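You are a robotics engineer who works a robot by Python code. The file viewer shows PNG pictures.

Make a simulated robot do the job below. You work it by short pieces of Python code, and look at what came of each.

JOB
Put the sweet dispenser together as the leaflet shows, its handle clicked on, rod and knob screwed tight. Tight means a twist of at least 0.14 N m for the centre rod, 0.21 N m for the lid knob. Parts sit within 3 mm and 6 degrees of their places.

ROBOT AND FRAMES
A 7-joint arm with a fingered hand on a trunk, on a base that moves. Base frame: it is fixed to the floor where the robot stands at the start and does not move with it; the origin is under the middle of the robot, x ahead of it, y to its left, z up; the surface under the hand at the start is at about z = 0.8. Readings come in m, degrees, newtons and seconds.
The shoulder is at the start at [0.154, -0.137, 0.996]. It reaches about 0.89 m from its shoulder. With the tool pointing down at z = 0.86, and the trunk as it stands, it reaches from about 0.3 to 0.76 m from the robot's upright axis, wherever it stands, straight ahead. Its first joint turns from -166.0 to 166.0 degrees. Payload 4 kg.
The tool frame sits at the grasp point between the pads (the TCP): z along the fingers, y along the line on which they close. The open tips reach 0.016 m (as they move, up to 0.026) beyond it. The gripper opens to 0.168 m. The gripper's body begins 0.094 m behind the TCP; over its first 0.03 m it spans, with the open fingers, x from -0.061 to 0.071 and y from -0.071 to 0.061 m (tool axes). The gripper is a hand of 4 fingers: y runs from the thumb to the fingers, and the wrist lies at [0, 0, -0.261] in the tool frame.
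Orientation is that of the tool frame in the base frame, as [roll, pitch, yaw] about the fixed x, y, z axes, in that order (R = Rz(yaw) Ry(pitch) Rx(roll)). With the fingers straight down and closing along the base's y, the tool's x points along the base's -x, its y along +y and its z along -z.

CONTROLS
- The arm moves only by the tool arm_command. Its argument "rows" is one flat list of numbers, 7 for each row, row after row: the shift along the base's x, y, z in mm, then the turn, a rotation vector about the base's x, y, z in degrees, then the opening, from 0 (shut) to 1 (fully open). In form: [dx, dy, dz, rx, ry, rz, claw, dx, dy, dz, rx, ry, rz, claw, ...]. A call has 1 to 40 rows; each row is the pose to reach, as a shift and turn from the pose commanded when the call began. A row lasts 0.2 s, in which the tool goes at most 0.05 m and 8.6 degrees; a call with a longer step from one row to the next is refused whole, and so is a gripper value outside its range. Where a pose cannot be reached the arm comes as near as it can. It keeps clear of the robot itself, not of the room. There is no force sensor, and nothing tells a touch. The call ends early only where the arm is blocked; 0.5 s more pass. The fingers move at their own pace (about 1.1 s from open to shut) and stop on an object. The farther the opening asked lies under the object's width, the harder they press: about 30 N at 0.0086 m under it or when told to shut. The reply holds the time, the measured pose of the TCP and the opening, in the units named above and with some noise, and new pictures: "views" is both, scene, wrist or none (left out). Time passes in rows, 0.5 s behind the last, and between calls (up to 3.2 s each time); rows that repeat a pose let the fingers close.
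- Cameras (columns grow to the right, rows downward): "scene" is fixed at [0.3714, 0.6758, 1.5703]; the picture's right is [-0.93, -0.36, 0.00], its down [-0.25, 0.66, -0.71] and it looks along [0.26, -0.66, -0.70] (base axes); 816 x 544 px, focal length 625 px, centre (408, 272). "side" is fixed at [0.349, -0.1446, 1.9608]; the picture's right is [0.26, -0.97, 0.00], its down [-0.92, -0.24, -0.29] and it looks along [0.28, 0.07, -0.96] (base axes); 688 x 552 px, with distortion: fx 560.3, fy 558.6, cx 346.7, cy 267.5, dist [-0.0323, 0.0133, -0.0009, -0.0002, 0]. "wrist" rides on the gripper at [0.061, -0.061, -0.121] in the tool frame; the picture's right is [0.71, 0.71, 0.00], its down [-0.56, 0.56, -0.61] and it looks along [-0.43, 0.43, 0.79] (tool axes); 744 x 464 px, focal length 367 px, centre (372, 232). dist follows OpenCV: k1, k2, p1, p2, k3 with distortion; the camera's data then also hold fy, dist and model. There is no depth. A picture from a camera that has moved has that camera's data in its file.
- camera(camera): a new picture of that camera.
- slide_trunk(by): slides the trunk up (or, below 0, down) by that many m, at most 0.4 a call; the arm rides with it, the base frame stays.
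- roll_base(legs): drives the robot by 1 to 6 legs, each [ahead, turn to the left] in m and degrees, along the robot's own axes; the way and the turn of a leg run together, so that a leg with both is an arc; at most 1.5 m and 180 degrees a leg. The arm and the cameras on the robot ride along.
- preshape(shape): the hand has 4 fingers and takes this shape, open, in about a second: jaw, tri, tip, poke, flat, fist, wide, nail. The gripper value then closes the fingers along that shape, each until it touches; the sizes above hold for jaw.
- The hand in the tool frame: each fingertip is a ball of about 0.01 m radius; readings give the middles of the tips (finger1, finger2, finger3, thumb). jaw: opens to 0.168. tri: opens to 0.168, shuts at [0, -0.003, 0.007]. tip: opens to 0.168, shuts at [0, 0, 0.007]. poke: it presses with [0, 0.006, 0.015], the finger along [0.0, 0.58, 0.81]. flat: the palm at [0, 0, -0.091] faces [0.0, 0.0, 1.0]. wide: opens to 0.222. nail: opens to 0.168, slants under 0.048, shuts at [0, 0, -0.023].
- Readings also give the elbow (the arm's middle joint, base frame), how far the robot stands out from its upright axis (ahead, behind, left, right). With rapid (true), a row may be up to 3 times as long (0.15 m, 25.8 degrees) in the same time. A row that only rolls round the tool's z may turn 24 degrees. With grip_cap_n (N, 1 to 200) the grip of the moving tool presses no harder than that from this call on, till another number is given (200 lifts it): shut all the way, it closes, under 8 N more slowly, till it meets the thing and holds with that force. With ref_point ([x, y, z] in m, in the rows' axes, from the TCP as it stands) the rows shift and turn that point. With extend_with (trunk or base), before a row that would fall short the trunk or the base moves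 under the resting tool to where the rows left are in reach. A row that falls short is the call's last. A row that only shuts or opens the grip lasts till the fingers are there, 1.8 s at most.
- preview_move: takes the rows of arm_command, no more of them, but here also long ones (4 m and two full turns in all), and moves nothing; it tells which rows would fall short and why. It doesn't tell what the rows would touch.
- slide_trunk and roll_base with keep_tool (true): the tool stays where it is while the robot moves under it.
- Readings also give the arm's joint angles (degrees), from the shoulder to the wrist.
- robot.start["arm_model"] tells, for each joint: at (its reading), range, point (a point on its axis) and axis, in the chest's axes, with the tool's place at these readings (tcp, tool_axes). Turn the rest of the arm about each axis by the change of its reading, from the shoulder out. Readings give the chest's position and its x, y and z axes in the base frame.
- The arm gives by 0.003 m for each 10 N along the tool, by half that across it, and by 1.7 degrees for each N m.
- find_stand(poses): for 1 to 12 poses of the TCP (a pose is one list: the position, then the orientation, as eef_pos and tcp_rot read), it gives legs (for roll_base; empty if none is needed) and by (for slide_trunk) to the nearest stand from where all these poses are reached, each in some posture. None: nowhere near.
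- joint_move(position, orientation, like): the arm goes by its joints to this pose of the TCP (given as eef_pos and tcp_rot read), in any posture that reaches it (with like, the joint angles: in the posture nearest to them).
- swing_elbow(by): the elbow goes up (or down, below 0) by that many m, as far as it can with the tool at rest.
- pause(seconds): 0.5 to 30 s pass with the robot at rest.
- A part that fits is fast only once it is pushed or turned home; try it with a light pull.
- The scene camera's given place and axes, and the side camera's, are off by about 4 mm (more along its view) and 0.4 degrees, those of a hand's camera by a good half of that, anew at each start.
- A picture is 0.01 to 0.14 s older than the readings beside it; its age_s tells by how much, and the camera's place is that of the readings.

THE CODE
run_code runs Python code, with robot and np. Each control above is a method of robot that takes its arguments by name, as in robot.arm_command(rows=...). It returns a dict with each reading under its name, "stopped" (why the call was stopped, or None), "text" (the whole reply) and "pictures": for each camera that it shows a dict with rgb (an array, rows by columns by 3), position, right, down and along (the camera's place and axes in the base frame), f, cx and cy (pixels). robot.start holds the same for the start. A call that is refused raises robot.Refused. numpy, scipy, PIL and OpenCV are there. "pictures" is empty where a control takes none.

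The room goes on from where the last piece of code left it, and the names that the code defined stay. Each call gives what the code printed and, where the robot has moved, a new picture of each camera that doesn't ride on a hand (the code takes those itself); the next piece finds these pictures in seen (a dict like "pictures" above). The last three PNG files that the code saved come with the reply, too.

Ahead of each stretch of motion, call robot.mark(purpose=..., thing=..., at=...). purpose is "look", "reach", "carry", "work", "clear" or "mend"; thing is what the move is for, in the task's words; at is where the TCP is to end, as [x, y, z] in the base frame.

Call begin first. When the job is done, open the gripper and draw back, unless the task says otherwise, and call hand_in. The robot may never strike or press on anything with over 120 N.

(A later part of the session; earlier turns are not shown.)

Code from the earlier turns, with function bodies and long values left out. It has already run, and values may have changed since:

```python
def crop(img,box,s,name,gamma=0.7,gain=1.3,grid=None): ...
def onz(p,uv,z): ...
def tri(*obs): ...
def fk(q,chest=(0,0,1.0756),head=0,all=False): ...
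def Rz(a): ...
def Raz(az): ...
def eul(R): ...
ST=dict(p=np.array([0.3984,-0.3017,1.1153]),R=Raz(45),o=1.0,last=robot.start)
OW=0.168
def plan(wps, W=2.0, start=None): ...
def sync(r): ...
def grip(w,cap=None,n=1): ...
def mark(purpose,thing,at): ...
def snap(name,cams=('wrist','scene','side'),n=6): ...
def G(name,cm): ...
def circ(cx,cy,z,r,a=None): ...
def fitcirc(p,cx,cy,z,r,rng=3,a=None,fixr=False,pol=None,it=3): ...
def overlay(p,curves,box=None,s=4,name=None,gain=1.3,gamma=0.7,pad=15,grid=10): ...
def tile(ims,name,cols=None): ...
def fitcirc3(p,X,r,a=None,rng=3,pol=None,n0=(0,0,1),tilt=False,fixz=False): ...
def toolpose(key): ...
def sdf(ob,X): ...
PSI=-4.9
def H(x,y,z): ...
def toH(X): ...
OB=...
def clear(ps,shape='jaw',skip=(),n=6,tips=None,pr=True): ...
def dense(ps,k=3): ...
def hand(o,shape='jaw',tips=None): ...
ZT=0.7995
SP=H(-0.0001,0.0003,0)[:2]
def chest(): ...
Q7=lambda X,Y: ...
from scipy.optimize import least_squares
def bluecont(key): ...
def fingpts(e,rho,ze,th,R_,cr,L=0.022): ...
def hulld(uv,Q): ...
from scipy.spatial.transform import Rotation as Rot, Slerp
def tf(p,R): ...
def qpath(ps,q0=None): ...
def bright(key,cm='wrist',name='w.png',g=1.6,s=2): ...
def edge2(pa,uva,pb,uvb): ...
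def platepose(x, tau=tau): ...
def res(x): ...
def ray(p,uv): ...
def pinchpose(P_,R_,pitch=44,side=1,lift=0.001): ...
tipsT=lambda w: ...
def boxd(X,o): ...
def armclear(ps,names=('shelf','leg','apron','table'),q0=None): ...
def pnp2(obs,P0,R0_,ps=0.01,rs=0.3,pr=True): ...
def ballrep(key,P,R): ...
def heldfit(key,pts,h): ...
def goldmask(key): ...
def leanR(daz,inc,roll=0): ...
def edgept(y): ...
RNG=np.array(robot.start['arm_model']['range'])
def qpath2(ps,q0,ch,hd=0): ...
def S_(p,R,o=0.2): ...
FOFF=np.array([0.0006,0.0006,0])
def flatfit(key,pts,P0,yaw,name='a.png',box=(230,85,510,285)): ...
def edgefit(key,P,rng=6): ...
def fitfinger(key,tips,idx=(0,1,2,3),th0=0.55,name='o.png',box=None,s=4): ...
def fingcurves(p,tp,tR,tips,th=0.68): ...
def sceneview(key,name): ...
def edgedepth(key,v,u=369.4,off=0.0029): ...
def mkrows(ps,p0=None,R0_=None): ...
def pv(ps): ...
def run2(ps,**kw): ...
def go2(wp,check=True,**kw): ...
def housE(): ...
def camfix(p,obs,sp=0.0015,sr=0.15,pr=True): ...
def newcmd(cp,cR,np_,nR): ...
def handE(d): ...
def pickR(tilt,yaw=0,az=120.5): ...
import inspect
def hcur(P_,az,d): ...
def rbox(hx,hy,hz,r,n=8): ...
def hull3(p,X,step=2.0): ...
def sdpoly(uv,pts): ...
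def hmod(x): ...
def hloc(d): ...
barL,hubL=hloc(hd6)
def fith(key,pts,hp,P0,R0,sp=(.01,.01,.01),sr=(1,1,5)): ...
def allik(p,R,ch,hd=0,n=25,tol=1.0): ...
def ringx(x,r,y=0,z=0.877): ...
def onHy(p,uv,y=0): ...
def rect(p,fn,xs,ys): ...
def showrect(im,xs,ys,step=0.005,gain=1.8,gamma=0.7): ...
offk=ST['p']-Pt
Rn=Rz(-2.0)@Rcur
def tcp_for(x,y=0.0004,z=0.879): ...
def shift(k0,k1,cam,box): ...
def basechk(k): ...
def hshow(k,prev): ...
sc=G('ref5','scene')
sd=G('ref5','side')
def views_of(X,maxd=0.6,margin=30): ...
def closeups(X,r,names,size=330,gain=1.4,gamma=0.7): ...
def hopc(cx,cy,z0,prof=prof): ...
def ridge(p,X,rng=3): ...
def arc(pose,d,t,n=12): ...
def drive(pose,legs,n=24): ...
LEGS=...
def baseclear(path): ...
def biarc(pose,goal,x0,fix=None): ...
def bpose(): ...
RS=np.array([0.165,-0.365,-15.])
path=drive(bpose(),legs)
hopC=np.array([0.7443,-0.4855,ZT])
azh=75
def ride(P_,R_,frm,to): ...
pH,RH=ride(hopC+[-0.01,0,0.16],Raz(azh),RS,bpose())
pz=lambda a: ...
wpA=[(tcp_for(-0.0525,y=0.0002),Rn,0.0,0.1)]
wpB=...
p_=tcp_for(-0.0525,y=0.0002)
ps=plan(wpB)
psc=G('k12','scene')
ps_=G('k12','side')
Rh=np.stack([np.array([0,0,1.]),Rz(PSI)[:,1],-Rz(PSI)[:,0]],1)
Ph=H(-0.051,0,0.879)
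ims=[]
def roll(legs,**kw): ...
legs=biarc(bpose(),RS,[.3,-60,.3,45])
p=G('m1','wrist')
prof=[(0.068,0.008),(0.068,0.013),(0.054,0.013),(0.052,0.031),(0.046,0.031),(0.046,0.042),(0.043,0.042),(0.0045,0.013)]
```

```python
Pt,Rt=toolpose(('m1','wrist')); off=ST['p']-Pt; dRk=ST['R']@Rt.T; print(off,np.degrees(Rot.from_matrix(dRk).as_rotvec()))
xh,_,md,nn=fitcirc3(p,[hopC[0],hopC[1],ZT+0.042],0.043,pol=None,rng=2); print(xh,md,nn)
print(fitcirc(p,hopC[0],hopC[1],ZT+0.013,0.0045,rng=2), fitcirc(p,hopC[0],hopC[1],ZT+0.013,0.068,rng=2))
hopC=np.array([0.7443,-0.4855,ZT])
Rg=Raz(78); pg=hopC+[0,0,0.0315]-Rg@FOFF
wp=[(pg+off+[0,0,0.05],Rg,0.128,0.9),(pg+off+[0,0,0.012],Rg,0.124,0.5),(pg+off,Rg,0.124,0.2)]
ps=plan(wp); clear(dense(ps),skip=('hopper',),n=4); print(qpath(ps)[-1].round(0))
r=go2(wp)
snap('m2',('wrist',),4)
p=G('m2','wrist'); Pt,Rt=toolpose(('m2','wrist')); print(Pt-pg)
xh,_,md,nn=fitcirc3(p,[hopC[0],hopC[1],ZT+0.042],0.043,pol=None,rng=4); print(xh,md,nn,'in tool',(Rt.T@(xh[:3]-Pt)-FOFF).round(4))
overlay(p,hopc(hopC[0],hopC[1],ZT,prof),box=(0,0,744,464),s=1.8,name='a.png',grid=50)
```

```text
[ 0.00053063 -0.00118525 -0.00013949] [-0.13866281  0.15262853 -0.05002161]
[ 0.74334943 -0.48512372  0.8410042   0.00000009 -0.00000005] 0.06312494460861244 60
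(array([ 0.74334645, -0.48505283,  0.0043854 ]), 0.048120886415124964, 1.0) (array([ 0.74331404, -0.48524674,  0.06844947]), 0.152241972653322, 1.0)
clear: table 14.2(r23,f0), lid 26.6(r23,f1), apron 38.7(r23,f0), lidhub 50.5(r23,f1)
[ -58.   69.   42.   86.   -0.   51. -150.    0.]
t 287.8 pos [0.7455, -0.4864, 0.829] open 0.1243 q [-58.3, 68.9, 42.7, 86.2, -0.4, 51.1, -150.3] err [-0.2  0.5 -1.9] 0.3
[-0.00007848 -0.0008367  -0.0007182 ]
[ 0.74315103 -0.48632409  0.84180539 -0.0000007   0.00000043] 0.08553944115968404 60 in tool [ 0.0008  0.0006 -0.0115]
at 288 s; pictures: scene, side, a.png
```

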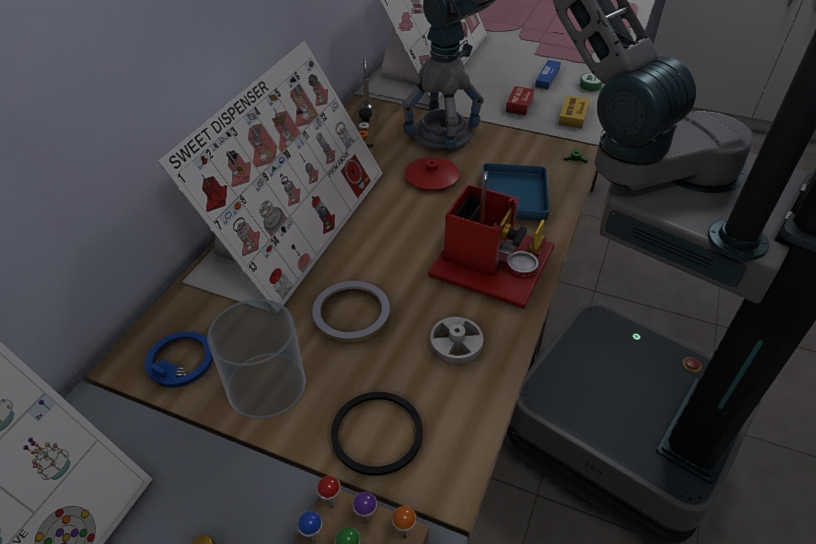

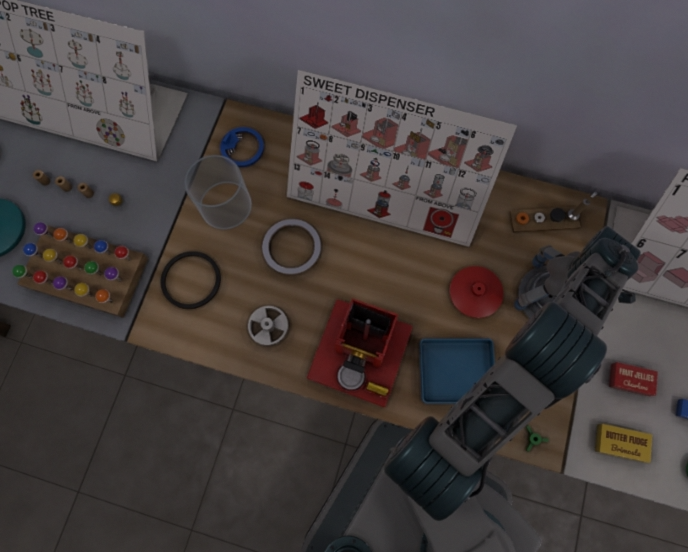

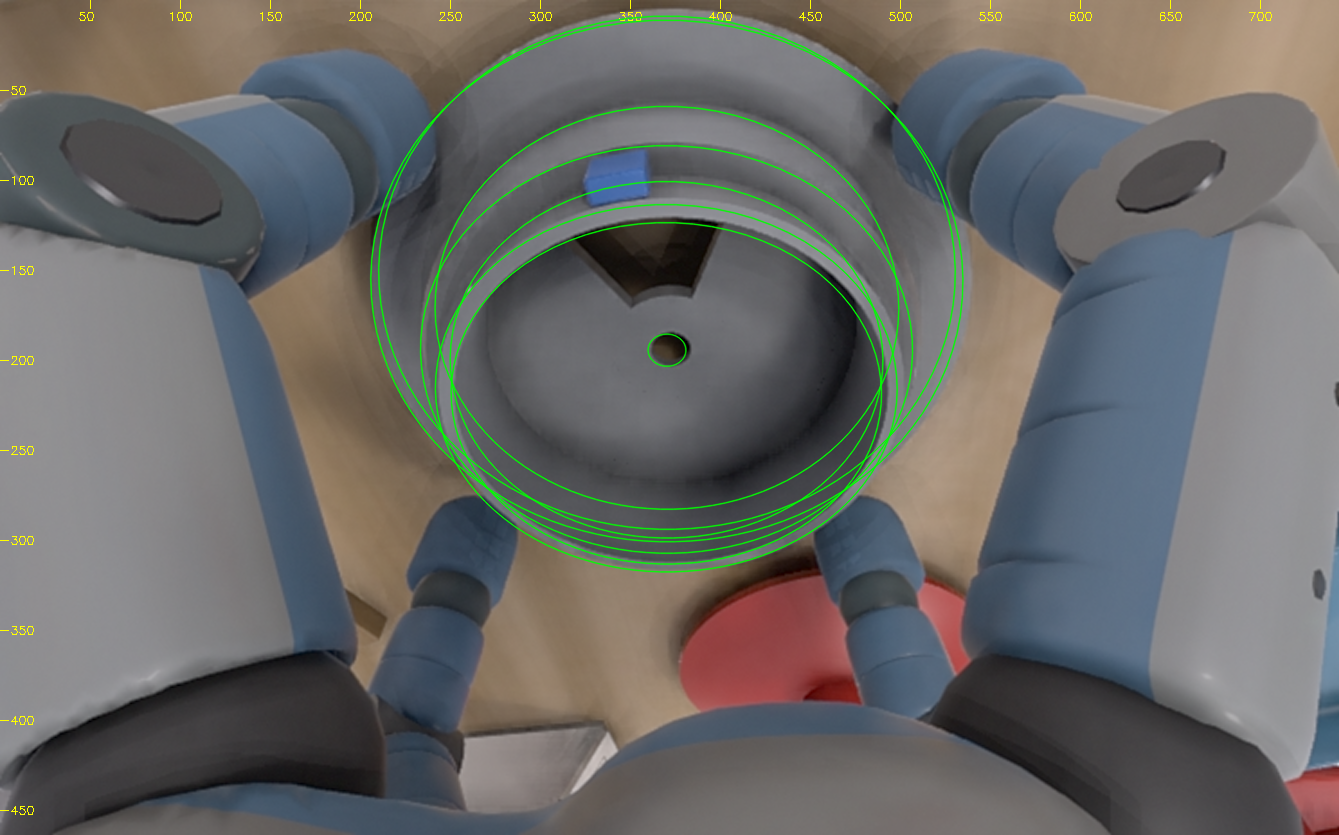

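```python
r=grip(0.0,cap=25)
def fitring(key,HP0,rr,pol=None,rng=4,a=None,tilt=True,pr=True):
    # circle of known radius, fitted in the tool frame; returns centre and normal in tool
    p=G(key,'wrist'); Pt,Rt=toolpose((key,'wrist')); X=Pt+Rt@HP0
    x,cv_,md,nn=fitcirc3(p,X,rr,a=a,rng=rng,pol=pol,tilt=tilt)
    n=Rot.from_rotvec([x[3],x[4],0]).apply([0,0,1]); HP=Rt.T@(x[:3]-Pt)
    if pr: print(key,'centre in tool',((HP-FOFF)*1e3).round(1),'tilt world deg',np.degrees(x[3:]).round(2),'med',round(md,2),nn)
    return x[:3],n,HP,cv_
snap('m3',('wrist',),4); X3,n3,HPh,cv_=fitring('m3',np.array([0.001,0.001,-0.012]),0.043,rng=3)
mark('carry','hopper',np.r_[SP,0.935])
p0=ST['p'].copy()
r=go2([(p0+[0,0,0.008],None,0,0.15),(p0+[0,0,0.06],None,0,0.5)])
snap('m4',n=4); print(r['fingertips']); X4,n4,HPh,cv_=fitring('m4',HPh,0.043,rng=3)
overlay(G('m4','wrist'),[cv_],box=(100,0,644,400),s=2,name='a.png',grid=50)
```

```text
t 289.1 pos [0.7454, -0.4865, 0.8294] rot [179.9, 0.1, -147.0] open 0.1007 q [-58.4, 68.9, 42.7, 86.2, -0.3, 51.1, -150.3] stopped None err mm [-0.3  0.4 -1.5] deg 0.14
tips [[0.0608, -0.0005, 0.0065], [0.0001, 0.0608, 0.0071], [-0.0588, 0.0001, 0.0075], [0.0001, -0.0594, 0.0058]]
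m3 centre in tool [  0.2   1.5 -11.2] tilt world deg [-0.08 -0.04] med 0.07 60
t 290.8 pos [0.7439, -0.4861, 0.8903] open 0.0988 q [-57.0, 67.3, 35.4, 85.5, -0.4, 59.0, -150.0] err [-1.8  0.8 -0.6] 0.14
[[0.0608, -0.0005, 0.0065], [0.0001, 0.0608, 0.0071], [-0.0588, 0.0001, 0.0075], [-0.0001, -0.058, 0.0057]]
m4 centre in tool [  0.2   1.6 -11.3] tilt world deg [-0.18 -0.25] med 0.06 60
at 291 s; pictures: scene, side, a.png
```

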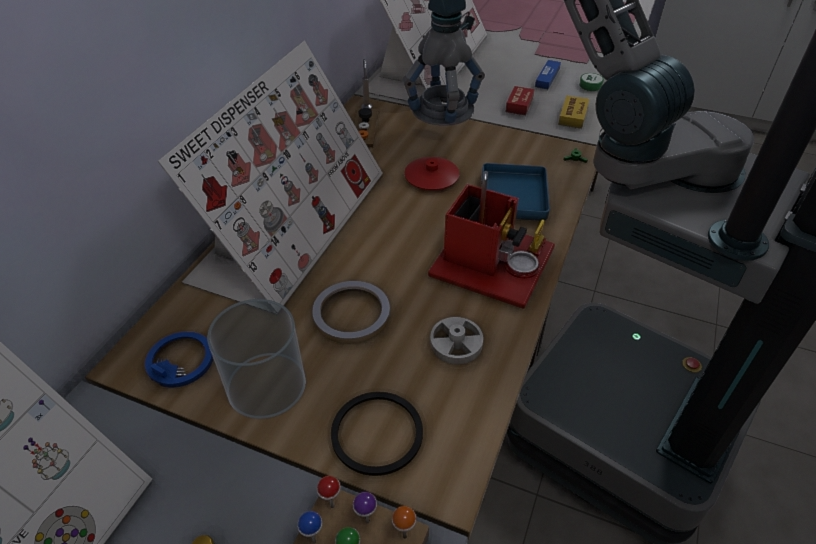

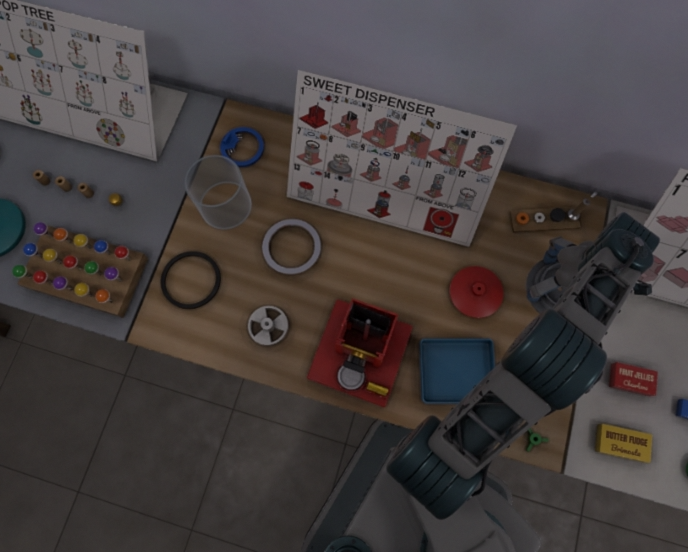

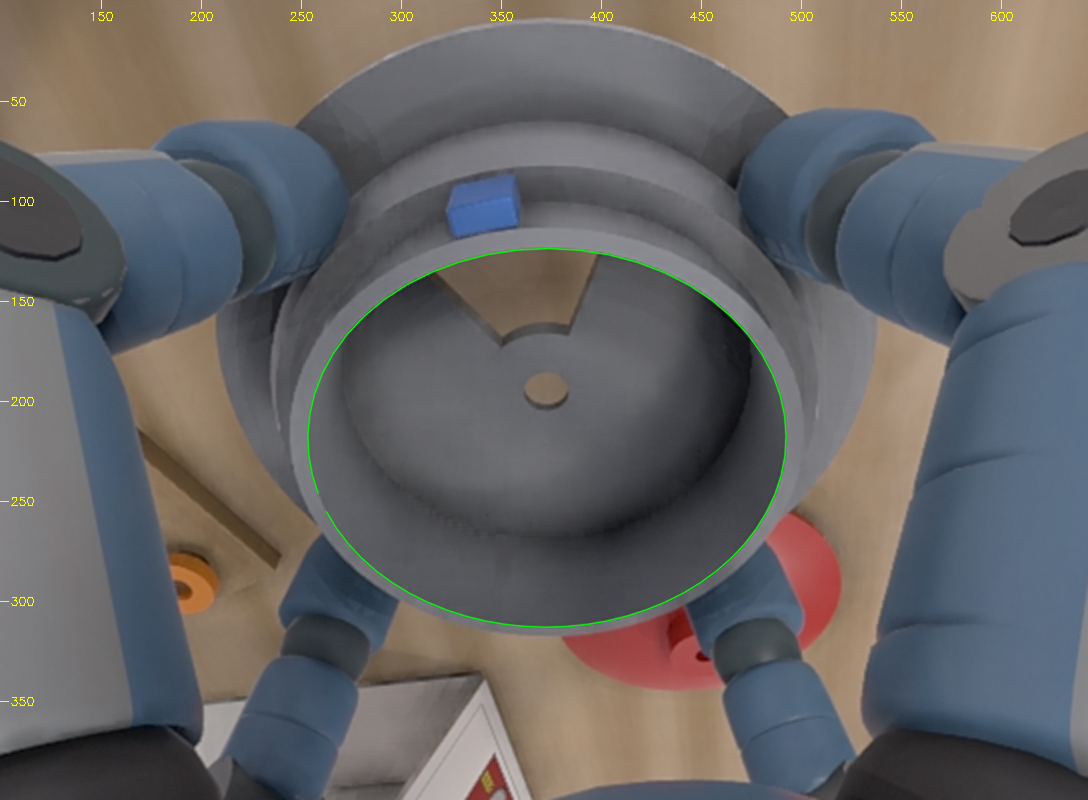

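```python
p=G('m4','wrist'); Pt,Rt=toolpose(('m4','wrist'))
xh,md,okk=fitcirc(p,X4[0],X4[1],X4[2]-0.029,0.0048,rng=2,a=np.arange(180,360,6)); print(xh-np.r_[X4[:2],0],md)
zf=X4[2]-0.029
pts=[onz(p,uv,zf)-X4 for uv in((350,173),(384.5,167),(317,134.5),(399,127))]
print(np.round(pts,4),[round(np.degrees(np.arctan2(v[1],v[0])),1) for v in pts])
d1=pts[2]-pts[0]; d2=pts[3]-pts[1]; b1=np.degrees(np.arctan2(d1[1],d1[0])); b2=np.degrees(np.arctan2(d2[1],d2[0])); print(b1,b2,(b1+b2)/2)
mk=[onz(p,uv,X4[2]-0.001)-X4 for uv in((323.5,104),(357,98),(360,111),(326.5,118))]; m_=np.mean(mk,0); print(np.round(mk,4),np.degrees(np.arctan2(m_[1],m_[0])))
print('tool az by camera',eul(Rt)[2]+225, 'cmd',eul(ST['R'])[2]+225)
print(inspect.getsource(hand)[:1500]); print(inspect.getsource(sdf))
print({k:OB[k] for k in('spindle','globe','hopper','lid','rod','rack','blue')})
```

```text
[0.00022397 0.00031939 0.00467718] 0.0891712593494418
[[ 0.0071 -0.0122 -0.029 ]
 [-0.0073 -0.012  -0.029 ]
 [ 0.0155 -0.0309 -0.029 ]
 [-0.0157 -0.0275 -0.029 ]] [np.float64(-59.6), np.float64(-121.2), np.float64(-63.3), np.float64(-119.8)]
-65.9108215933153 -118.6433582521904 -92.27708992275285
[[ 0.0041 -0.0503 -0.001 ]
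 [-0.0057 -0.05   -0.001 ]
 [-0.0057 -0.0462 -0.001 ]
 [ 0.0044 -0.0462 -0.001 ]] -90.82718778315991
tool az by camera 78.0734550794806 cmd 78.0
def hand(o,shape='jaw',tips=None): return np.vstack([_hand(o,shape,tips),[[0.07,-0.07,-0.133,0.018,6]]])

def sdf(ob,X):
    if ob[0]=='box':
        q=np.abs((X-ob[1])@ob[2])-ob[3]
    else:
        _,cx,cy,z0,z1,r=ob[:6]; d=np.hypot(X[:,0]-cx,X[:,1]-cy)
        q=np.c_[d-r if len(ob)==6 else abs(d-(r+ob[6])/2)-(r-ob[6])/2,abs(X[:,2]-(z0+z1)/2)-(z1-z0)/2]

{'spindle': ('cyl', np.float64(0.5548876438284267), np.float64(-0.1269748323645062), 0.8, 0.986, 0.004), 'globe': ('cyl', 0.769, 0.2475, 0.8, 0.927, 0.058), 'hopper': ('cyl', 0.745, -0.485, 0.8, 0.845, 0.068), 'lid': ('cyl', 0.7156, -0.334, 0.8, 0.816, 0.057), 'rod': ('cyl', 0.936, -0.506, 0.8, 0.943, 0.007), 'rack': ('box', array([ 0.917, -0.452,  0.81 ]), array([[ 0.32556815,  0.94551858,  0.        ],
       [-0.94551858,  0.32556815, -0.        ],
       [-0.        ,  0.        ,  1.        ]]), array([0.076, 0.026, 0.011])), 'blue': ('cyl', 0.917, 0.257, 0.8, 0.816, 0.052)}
at 291 s; pictures: none, as the robot has not moved
```

```python
def armsph(q,ch,hd):
    J=np.array(fk(q[:7],ch,hd,all=True)[2]); S=[]
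    for t in np.linspace(0,1,4): S.append(np.r_[J[0][:2]*(1-t)+J[1][:2]*t,J[0][2]+0.04,0.075-0.015*t])
    S.append(np.r_[J[1],0.06]); S.append(np.r_[J[2],0.097])
    for t in np.linspace(0.2,0.8,4): S.append(np.r_[J[2]*(1-t)+J[3]*t,0.07])
    S.append(np.r_[J[3],0.088])
    for t in np.linspace(0.25,1,4): S.append(np.r_[J[3]*(1-t)+J[4]*t,0.06])
    S.append(np.r_[J[5],0.075]); return np.array(S)
def armchk(ps,names=('disp','leaf','globe','rod'),Q=None):
    ch,hd=chest(); Q=qpath(ps) if Q is None else Q; best={}
    for k,q in enumerate(Q):
        S=armsph(q,ch,hd)
        for n in names:
            if n not in OB2 and n not in OB: continue
            d=sdf(OB2[n] if n in OB2 else OB[n],S[:,:3])-S[:,3]
            if n not in best or d.min()<best[n][0]: best[n]=(round(d.min()*1e3),k,int(d.argmin()))
    print('arm:',best,'ik err',Q[:,7].max(),'margin',np.minimum(Q[:,:7]-RNG[:,0],RNG[:,1]-Q[:,:7]).min(0).round(0),'end',Q[-1,:7].round(0))
OB2={'disp':('cyl',SP[0],SP[1],0.8,0.99,0.068)}
HPhole=HPh+np.array([0,0,0.029]); off=ST['p']-Pt
Rp=Raz(-15.6)
def tcp_hop(zfloor,xy=None,R_=None): return np.r_[SP if xy is None else xy,zfloor]-(Rp if R_ is None else R_)@HPhole+off
wp=[(np.array([0.70,-0.40,0.99]),Raz(55),0,0.9),(np.array([0.62,-0.25,1.05]),Raz(10),0,0.9),(tcp_hop(1.03),Rp,0,0.6)]
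ps=plan(wp); armchk(ps); clear(dense(ps),skip=('hopper',),n=3,tips=np.array(r['fingertips']))
r=go2(wp)
snap('m5',n=6); X5,n5,HPh5,cv_=fitring('m5',HPh,0.043,rng=3); print(toH(X5))
p=G('m5','wrist')
spc=lambda z0,z1,r_=0.004,c0=SP:[circ(c0[0],c0[1],z0,r_),circ(c0[0],c0[1],z1,r_)]
overlay(p,[cv_]+spc(0.975,0.988)+list(housE()),box=(100,0,644,400),s=2.4,name='a.png',grid=50)
```

```text
arm: {'disp': (182, 16, 5), 'leaf': (401, 16, 15), 'globe': (462, 16, 15), 'rod': (567, 16, 15)} ik err 0.0 margin [62. 62. 84. 46. 84. 37. 24.] end [-102.   69.    2.  100.   -0.   78.  -13.]
clear: spindle 47.1(r41,f0), lid 71.8(r0,f1), table 76.0(r0,f2)
t 294.6 pos [0.5521, -0.1321, 1.047] open 0.0985 q [-102.5, 69.0, 1.6, 101.2, 0.6, 76.9, -13.6] err [-1.5 -0.8 -1. ] 0.3
m5 centre in tool [  0.2   1.7 -11.5] tilt world deg [-0.09  0.15] med 0.06 60
[-0.00199317 -0.00133694  1.05817346]
at 295 s; pictures: scene, side, a.png
```

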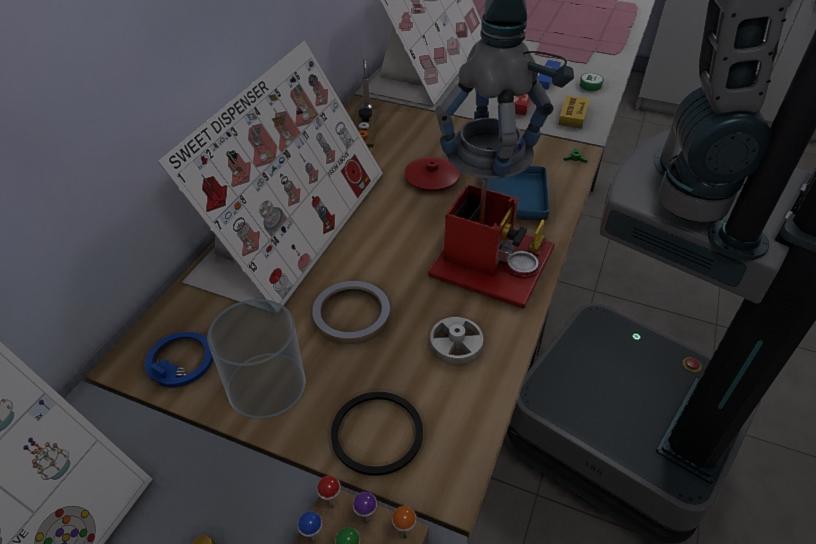

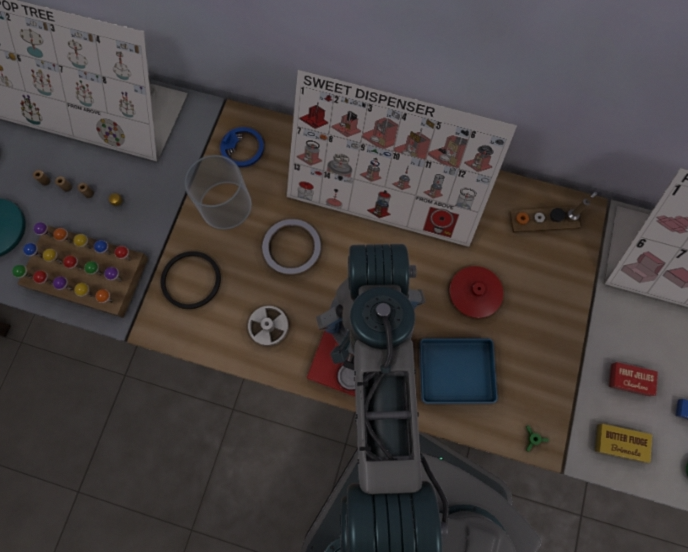

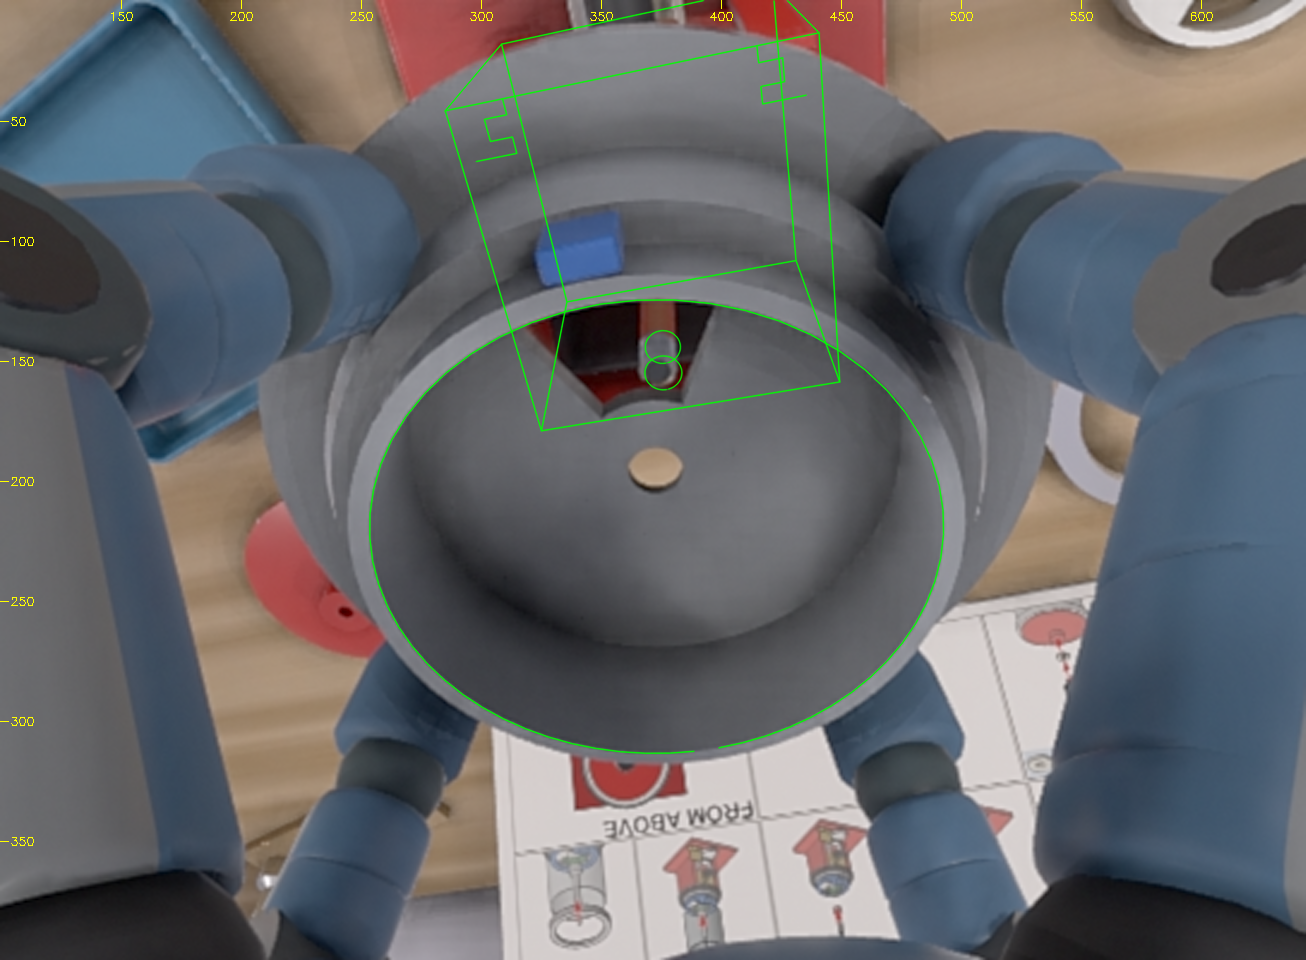

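```python
tile([crop(p['rgb'],(345,120,405,210),10,None,gamma=0.6,gain=1.5,grid=10),overlay(G('k12','scene'),spc(0.975,0.988),box=(470,160,500,205),s=20,gain=2)],'a.png')
print(tri((G('k6','wrist'),(529.3,117.3)),(p,(374.3,154.5))))
for z in(0.986,0.988,0.99): print(z,toH(onz(p,(374.3,154.5),z)))
print('hole',toH(onz(p,(372.5,194.9),X5[2]-0.029)))
```

```text
(array([ 0.5544, -0.1273,  0.9884]), [[-0.1, 0.7], [0.8, 0.1]])
0.986 [ 0.00056419 -0.00094088  0.986     ]
0.988 [-0.00041159 -0.00077632  0.988     ]
0.99 [-0.00138738 -0.00061176  0.99      ]
hole [-0.00202422 -0.00149745  1.02917346]
at 295 s; pictures: a.png
```

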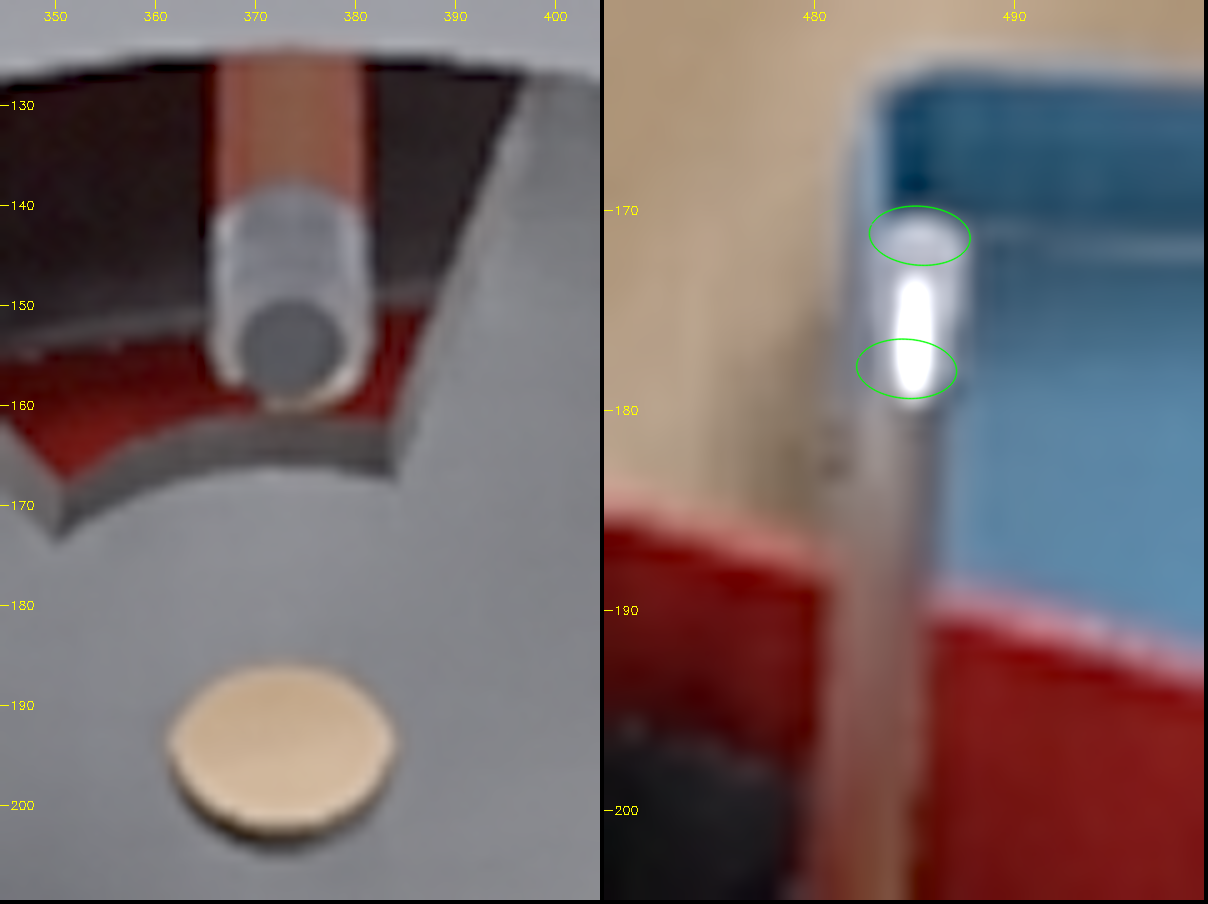

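```python
Xs=onz(p,(373.6,154.3),0.988); Xh=onz(p,(372.5,194.9),X5[2]-0.029)
d=Xs-Xh; print(d)
p5=ST['p'].copy(); zf5=X5[2]-0.029
def hop_at(z): return p5+np.r_[d[:2],z-zf5]
r=go2([(hop_at(1.005),Rp,0,0.4),(hop_at(0.9935),Rp,0,0.2)])
snap('m6',('wrist',),6); X6,n6,HPh6,cv_=fitring('m6',HPh,0.043,rng=3); print(toH(X6))
p=G('m6','wrist')
tile([crop(p['rgb'],(345,120,405,215),9,None,gamma=0.6,gain=1.5,grid=10),overlay(p,spc(0.975,0.9865,0.0042,X6)+[circ(X6[0],X6[1],0.988,0.003)],box=(345,120,405,215),s=9)],'a.png')
```

```text
[ 0.00146263  0.00025985 -0.04117346]
t 296.2 pos [0.5545, -0.1294, 1.0115] open 0.0985 q [-102.9, 69.6, 3.5, 106.1, 0.3, 70.1, -13.5] err [-0.6  1.6 -0.9] 0.41
m6 centre in tool [  0.2   1.7 -11.4] tilt world deg [-0.2   0.13] med 0.07 60
[ 0.00133534 -0.00054414  1.02203258]
at 296 s; pictures: scene, side, a.png
```

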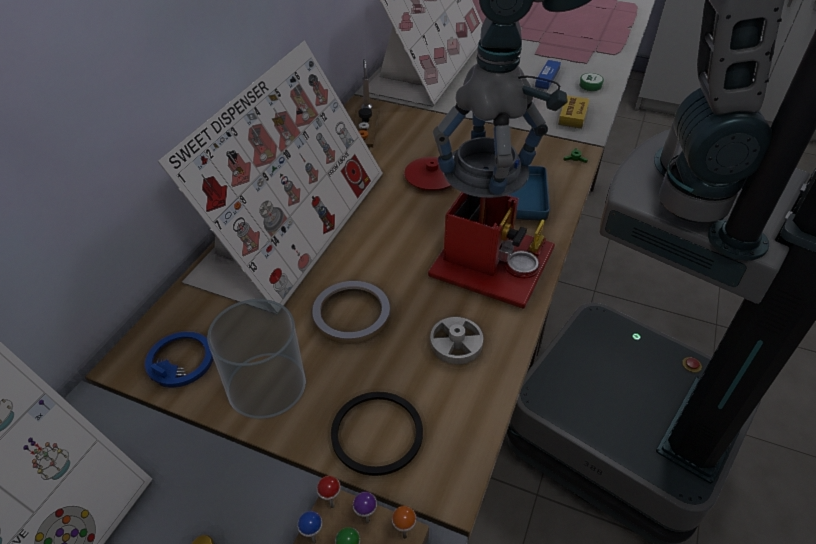

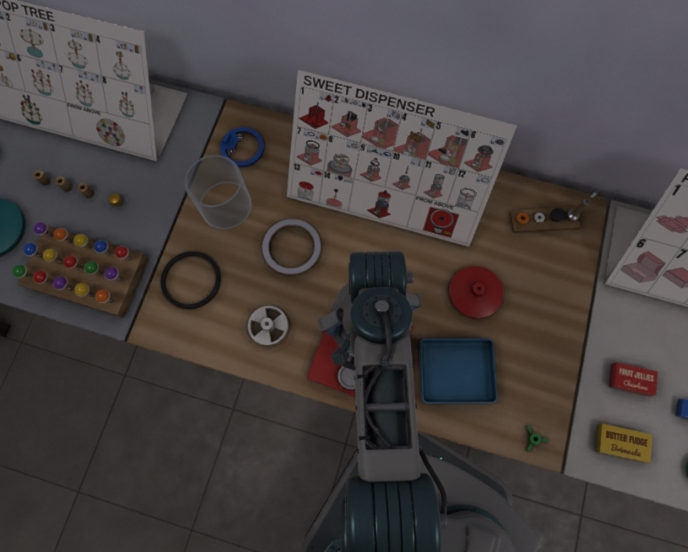

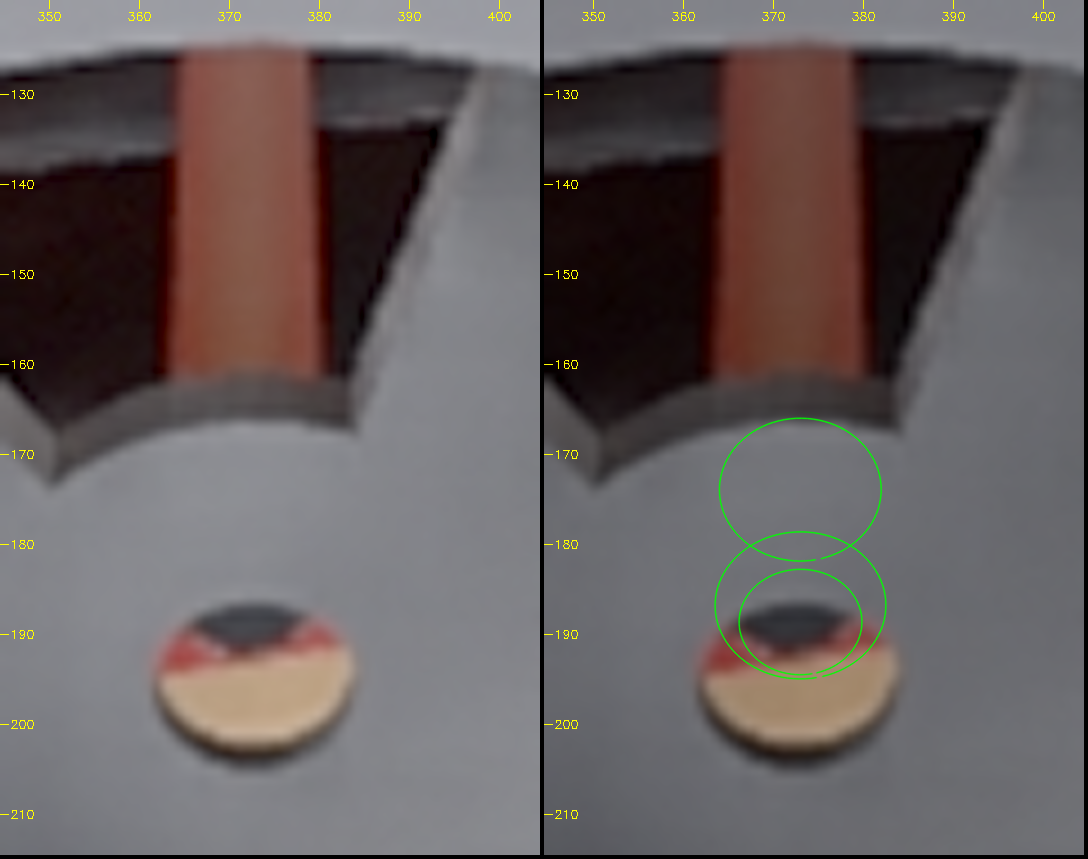

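```python
d=d+np.array([-0.0013,-0.0002,0])
r=go2([(hop_at(0.9915),Rp,0,0.06),(hop_at(0.982),Rp,0,0.1),(hop_at(0.94),Rp,0,0.4),(hop_at(0.925),Rp,0,0.12)])
snap('m7',n=6); X7,n7,HPh7,cv_=fitring('m7',HPh,0.043,rng=3); print(toH(X7),r['fingertips']); basechk('m7')
p=G('m7','wrist'); psc=G('m7','scene')
tile([crop(p['rgb'],(180,0,560,330),2,None,grid=50),overlay(psc,hopc(SP[0],SP[1],0.910,prof[:2]+prof[5:6]),box=(435,160,545,260),s=6.6,gain=2)],'a.png')
```

```text
t 298.9 pos [0.554, -0.1303, 0.9432] open 0.0987 q [-103.5, 70.2, 8.3, 114.4, 0.2, 57.0, -13.5] err [ 0.2  0.9 -0.7] 0.54
m7 centre in tool [  0.1   1.8 -11.4] tilt world deg [-0.08  0.17] med 0.06 60
[-0.00184112 -0.00080634  0.95645137] [[0.0608, -0.0005, 0.0065], [0.0001, 0.0608, 0.0071], [-0.0588, 0.0001, 0.0075], [-0.0001, -0.058, 0.0057]]
base shift px scene [0.01 0.49] side [ 3.87 -1.21]
at 299 s; pictures: scene, side, a.png
```

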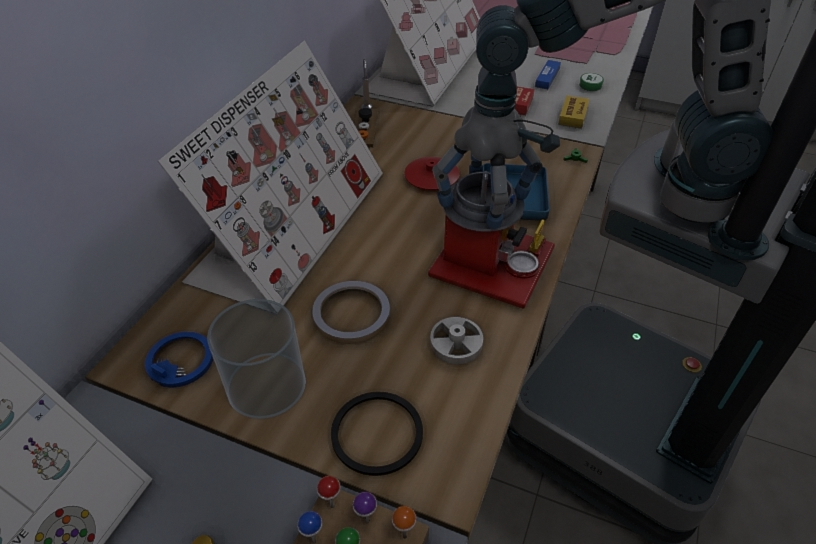

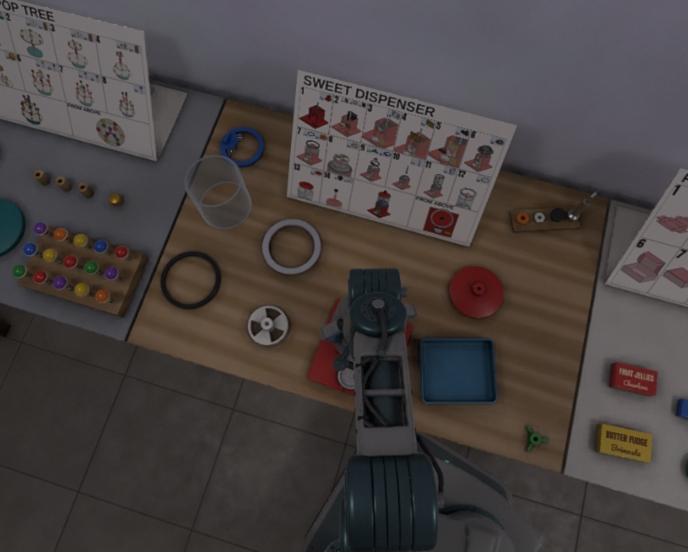

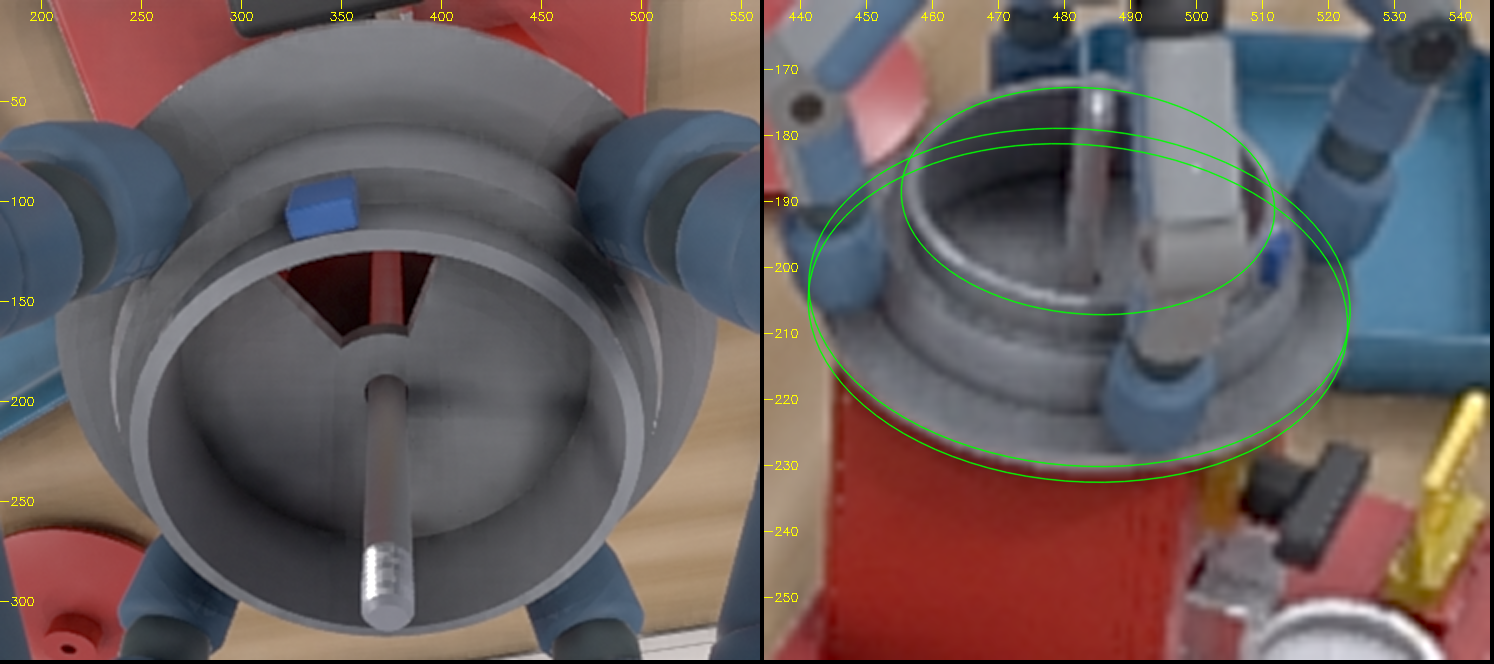

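```python
r=go2([(hop_at(0.9195),Rp,0,0.06)])
snap('m8',n=6); X8,n8,HPh8,cv_=fitring('m8',HPh,0.043,rng=3); print(toH(X8),r['fingertips'])
p=G('m8','wrist'); psc=G('m8','scene')
print('hopper shift in scene',shift('m7','m8','scene',(455,195,482,228)),'spindle top in wrist',shift('m7','m8','wrist',(355,265,392,320)),'plate',shift('ref5','m8','scene',(425,245,500,300)))
tile([crop(p['rgb'],(180,0,560,330),2,None,grid=50),overlay(psc,hopc(SP[0],SP[1],0.910,prof[:2]+prof[5:6]),box=(435,160,545,260),s=6.6,gain=2)],'a.png')
```

```text
t 300.5 pos [0.5538, -0.131, 0.9417] open 0.0987 q [-103.4, 70.2, 8.7, 114.8, 0.1, 56.2, -13.5] err [0.  0.2 3.3] 0.49
m8 centre in tool [  0.1   1.8 -11.5] tilt world deg [-0.09  0.12] med 0.07 60
[-0.00009869 -0.00048994  0.95115229] [[0.0608, -0.0005, 0.0065], [0.0001, 0.0608, 0.0071], [-0.0588, 0.0001, 0.0075], [-0.0001, -0.058, 0.0057]]
hopper shift in scene [0.32 1.98] spindle top in wrist [0.03 3.91] plate [0.   0.11]
at 300 s; pictures: scene, side, a.png
```

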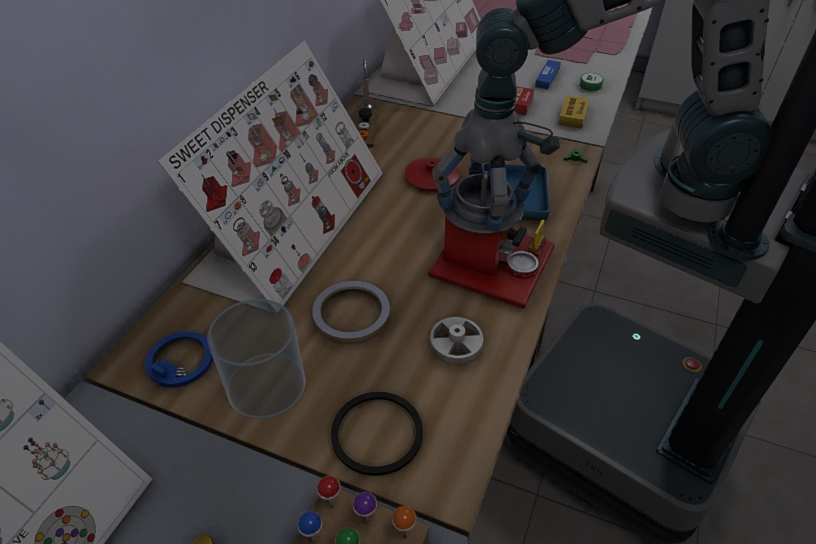

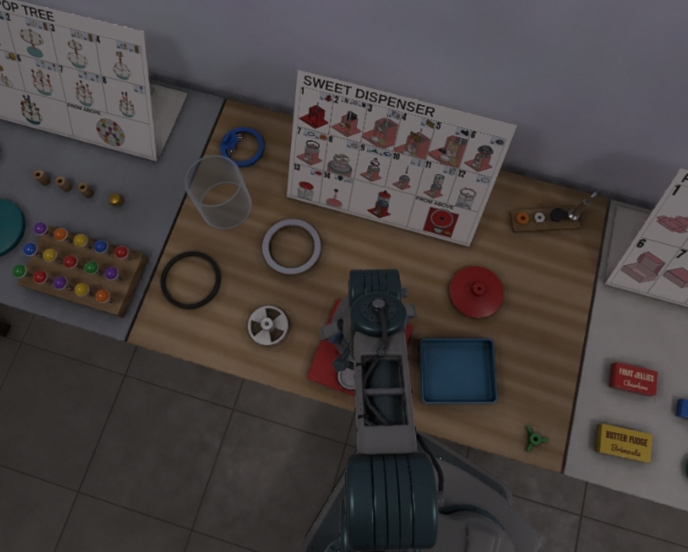

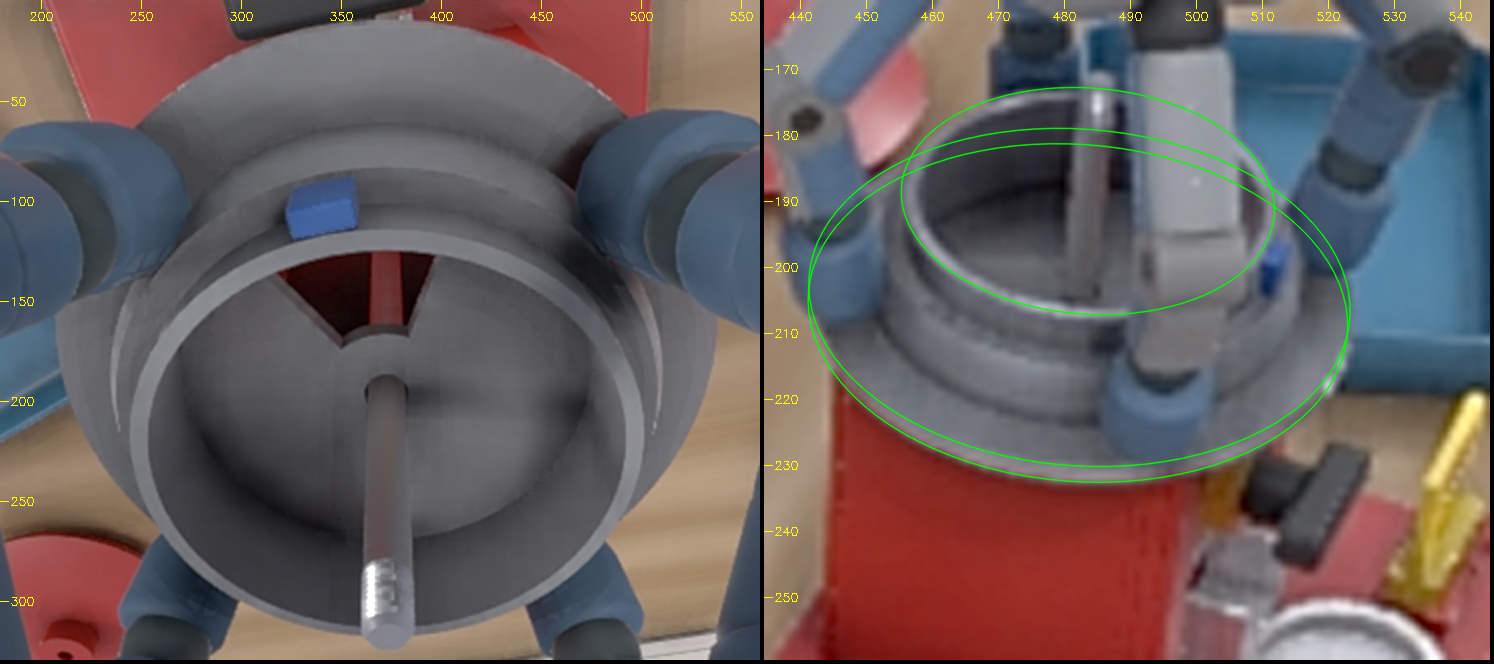

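```python
vs=views_of([0.900,-0.398,0.82],0.7,10); print([(v[0],v[1],v[3]) for v in vs])
tile(closeups([0.912,-0.44,0.82],0.085,[v[0] for v in vs[:12]],size=440),'a.png',3)
tile([crop(sc['rgb'],(350,55,385,152),9,None,gamma=0.6,gain=2.2,grid=10),crop(sd['rgb'],(505,185,605,240),9,None,gamma=0.6,gain=2.2,grid=10)],'b.png')
```

```text
[('m2', np.float64(0.274), 27), ('m3', np.float64(0.274), 27), ('m4', np.float64(0.305), 38), ('m1', np.float64(0.375), 43), ('box2', np.float64(0.401), 27), ('box1', np.float64(0.418), 31), ('leafR', np.float64(0.44), 41), ('dish', np.float64(0.477), 26), ('dish2', np.float64(0.481), 26), ('box4', np.float64(0.525), 26), ('box5', np.float64(0.525), 26), ('box3', np.float64(0.564), 33), ('m8', np.float64(0.569), 24), ('m7', np.float64(0.572), 25), ('ch3', np.float64(0.574), 36), ('m6', np.float64(0.601), 31), ('ch8', np.float64(0.612), 15), ('m5', np.float64(0.622), 33), ('ch7', np.float64(0.624), 19), ('ch6', np.float64(0.631), 20), ('g5', np.float64(0.633), 6), ('ch5', np.float64(0.634), 20), ('ch9', np.float64(0.638), 14), ('k9', np.float64(0.648), 5), ('k10', np.float64(0.648), 5), ('k8', np.float64(0.65), 5), ('k11', np.float64(0.65), 5), ('k7', np.float64(0.662), 5), ('sign2', np.float64(0.681), 10), ('k6', np.float64(0.695), 5), ('start', np.float64(0.698), 36), ('sign3', np.float64(0.699), 13)]
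at 300 s; pictures: a.png, b.png
```

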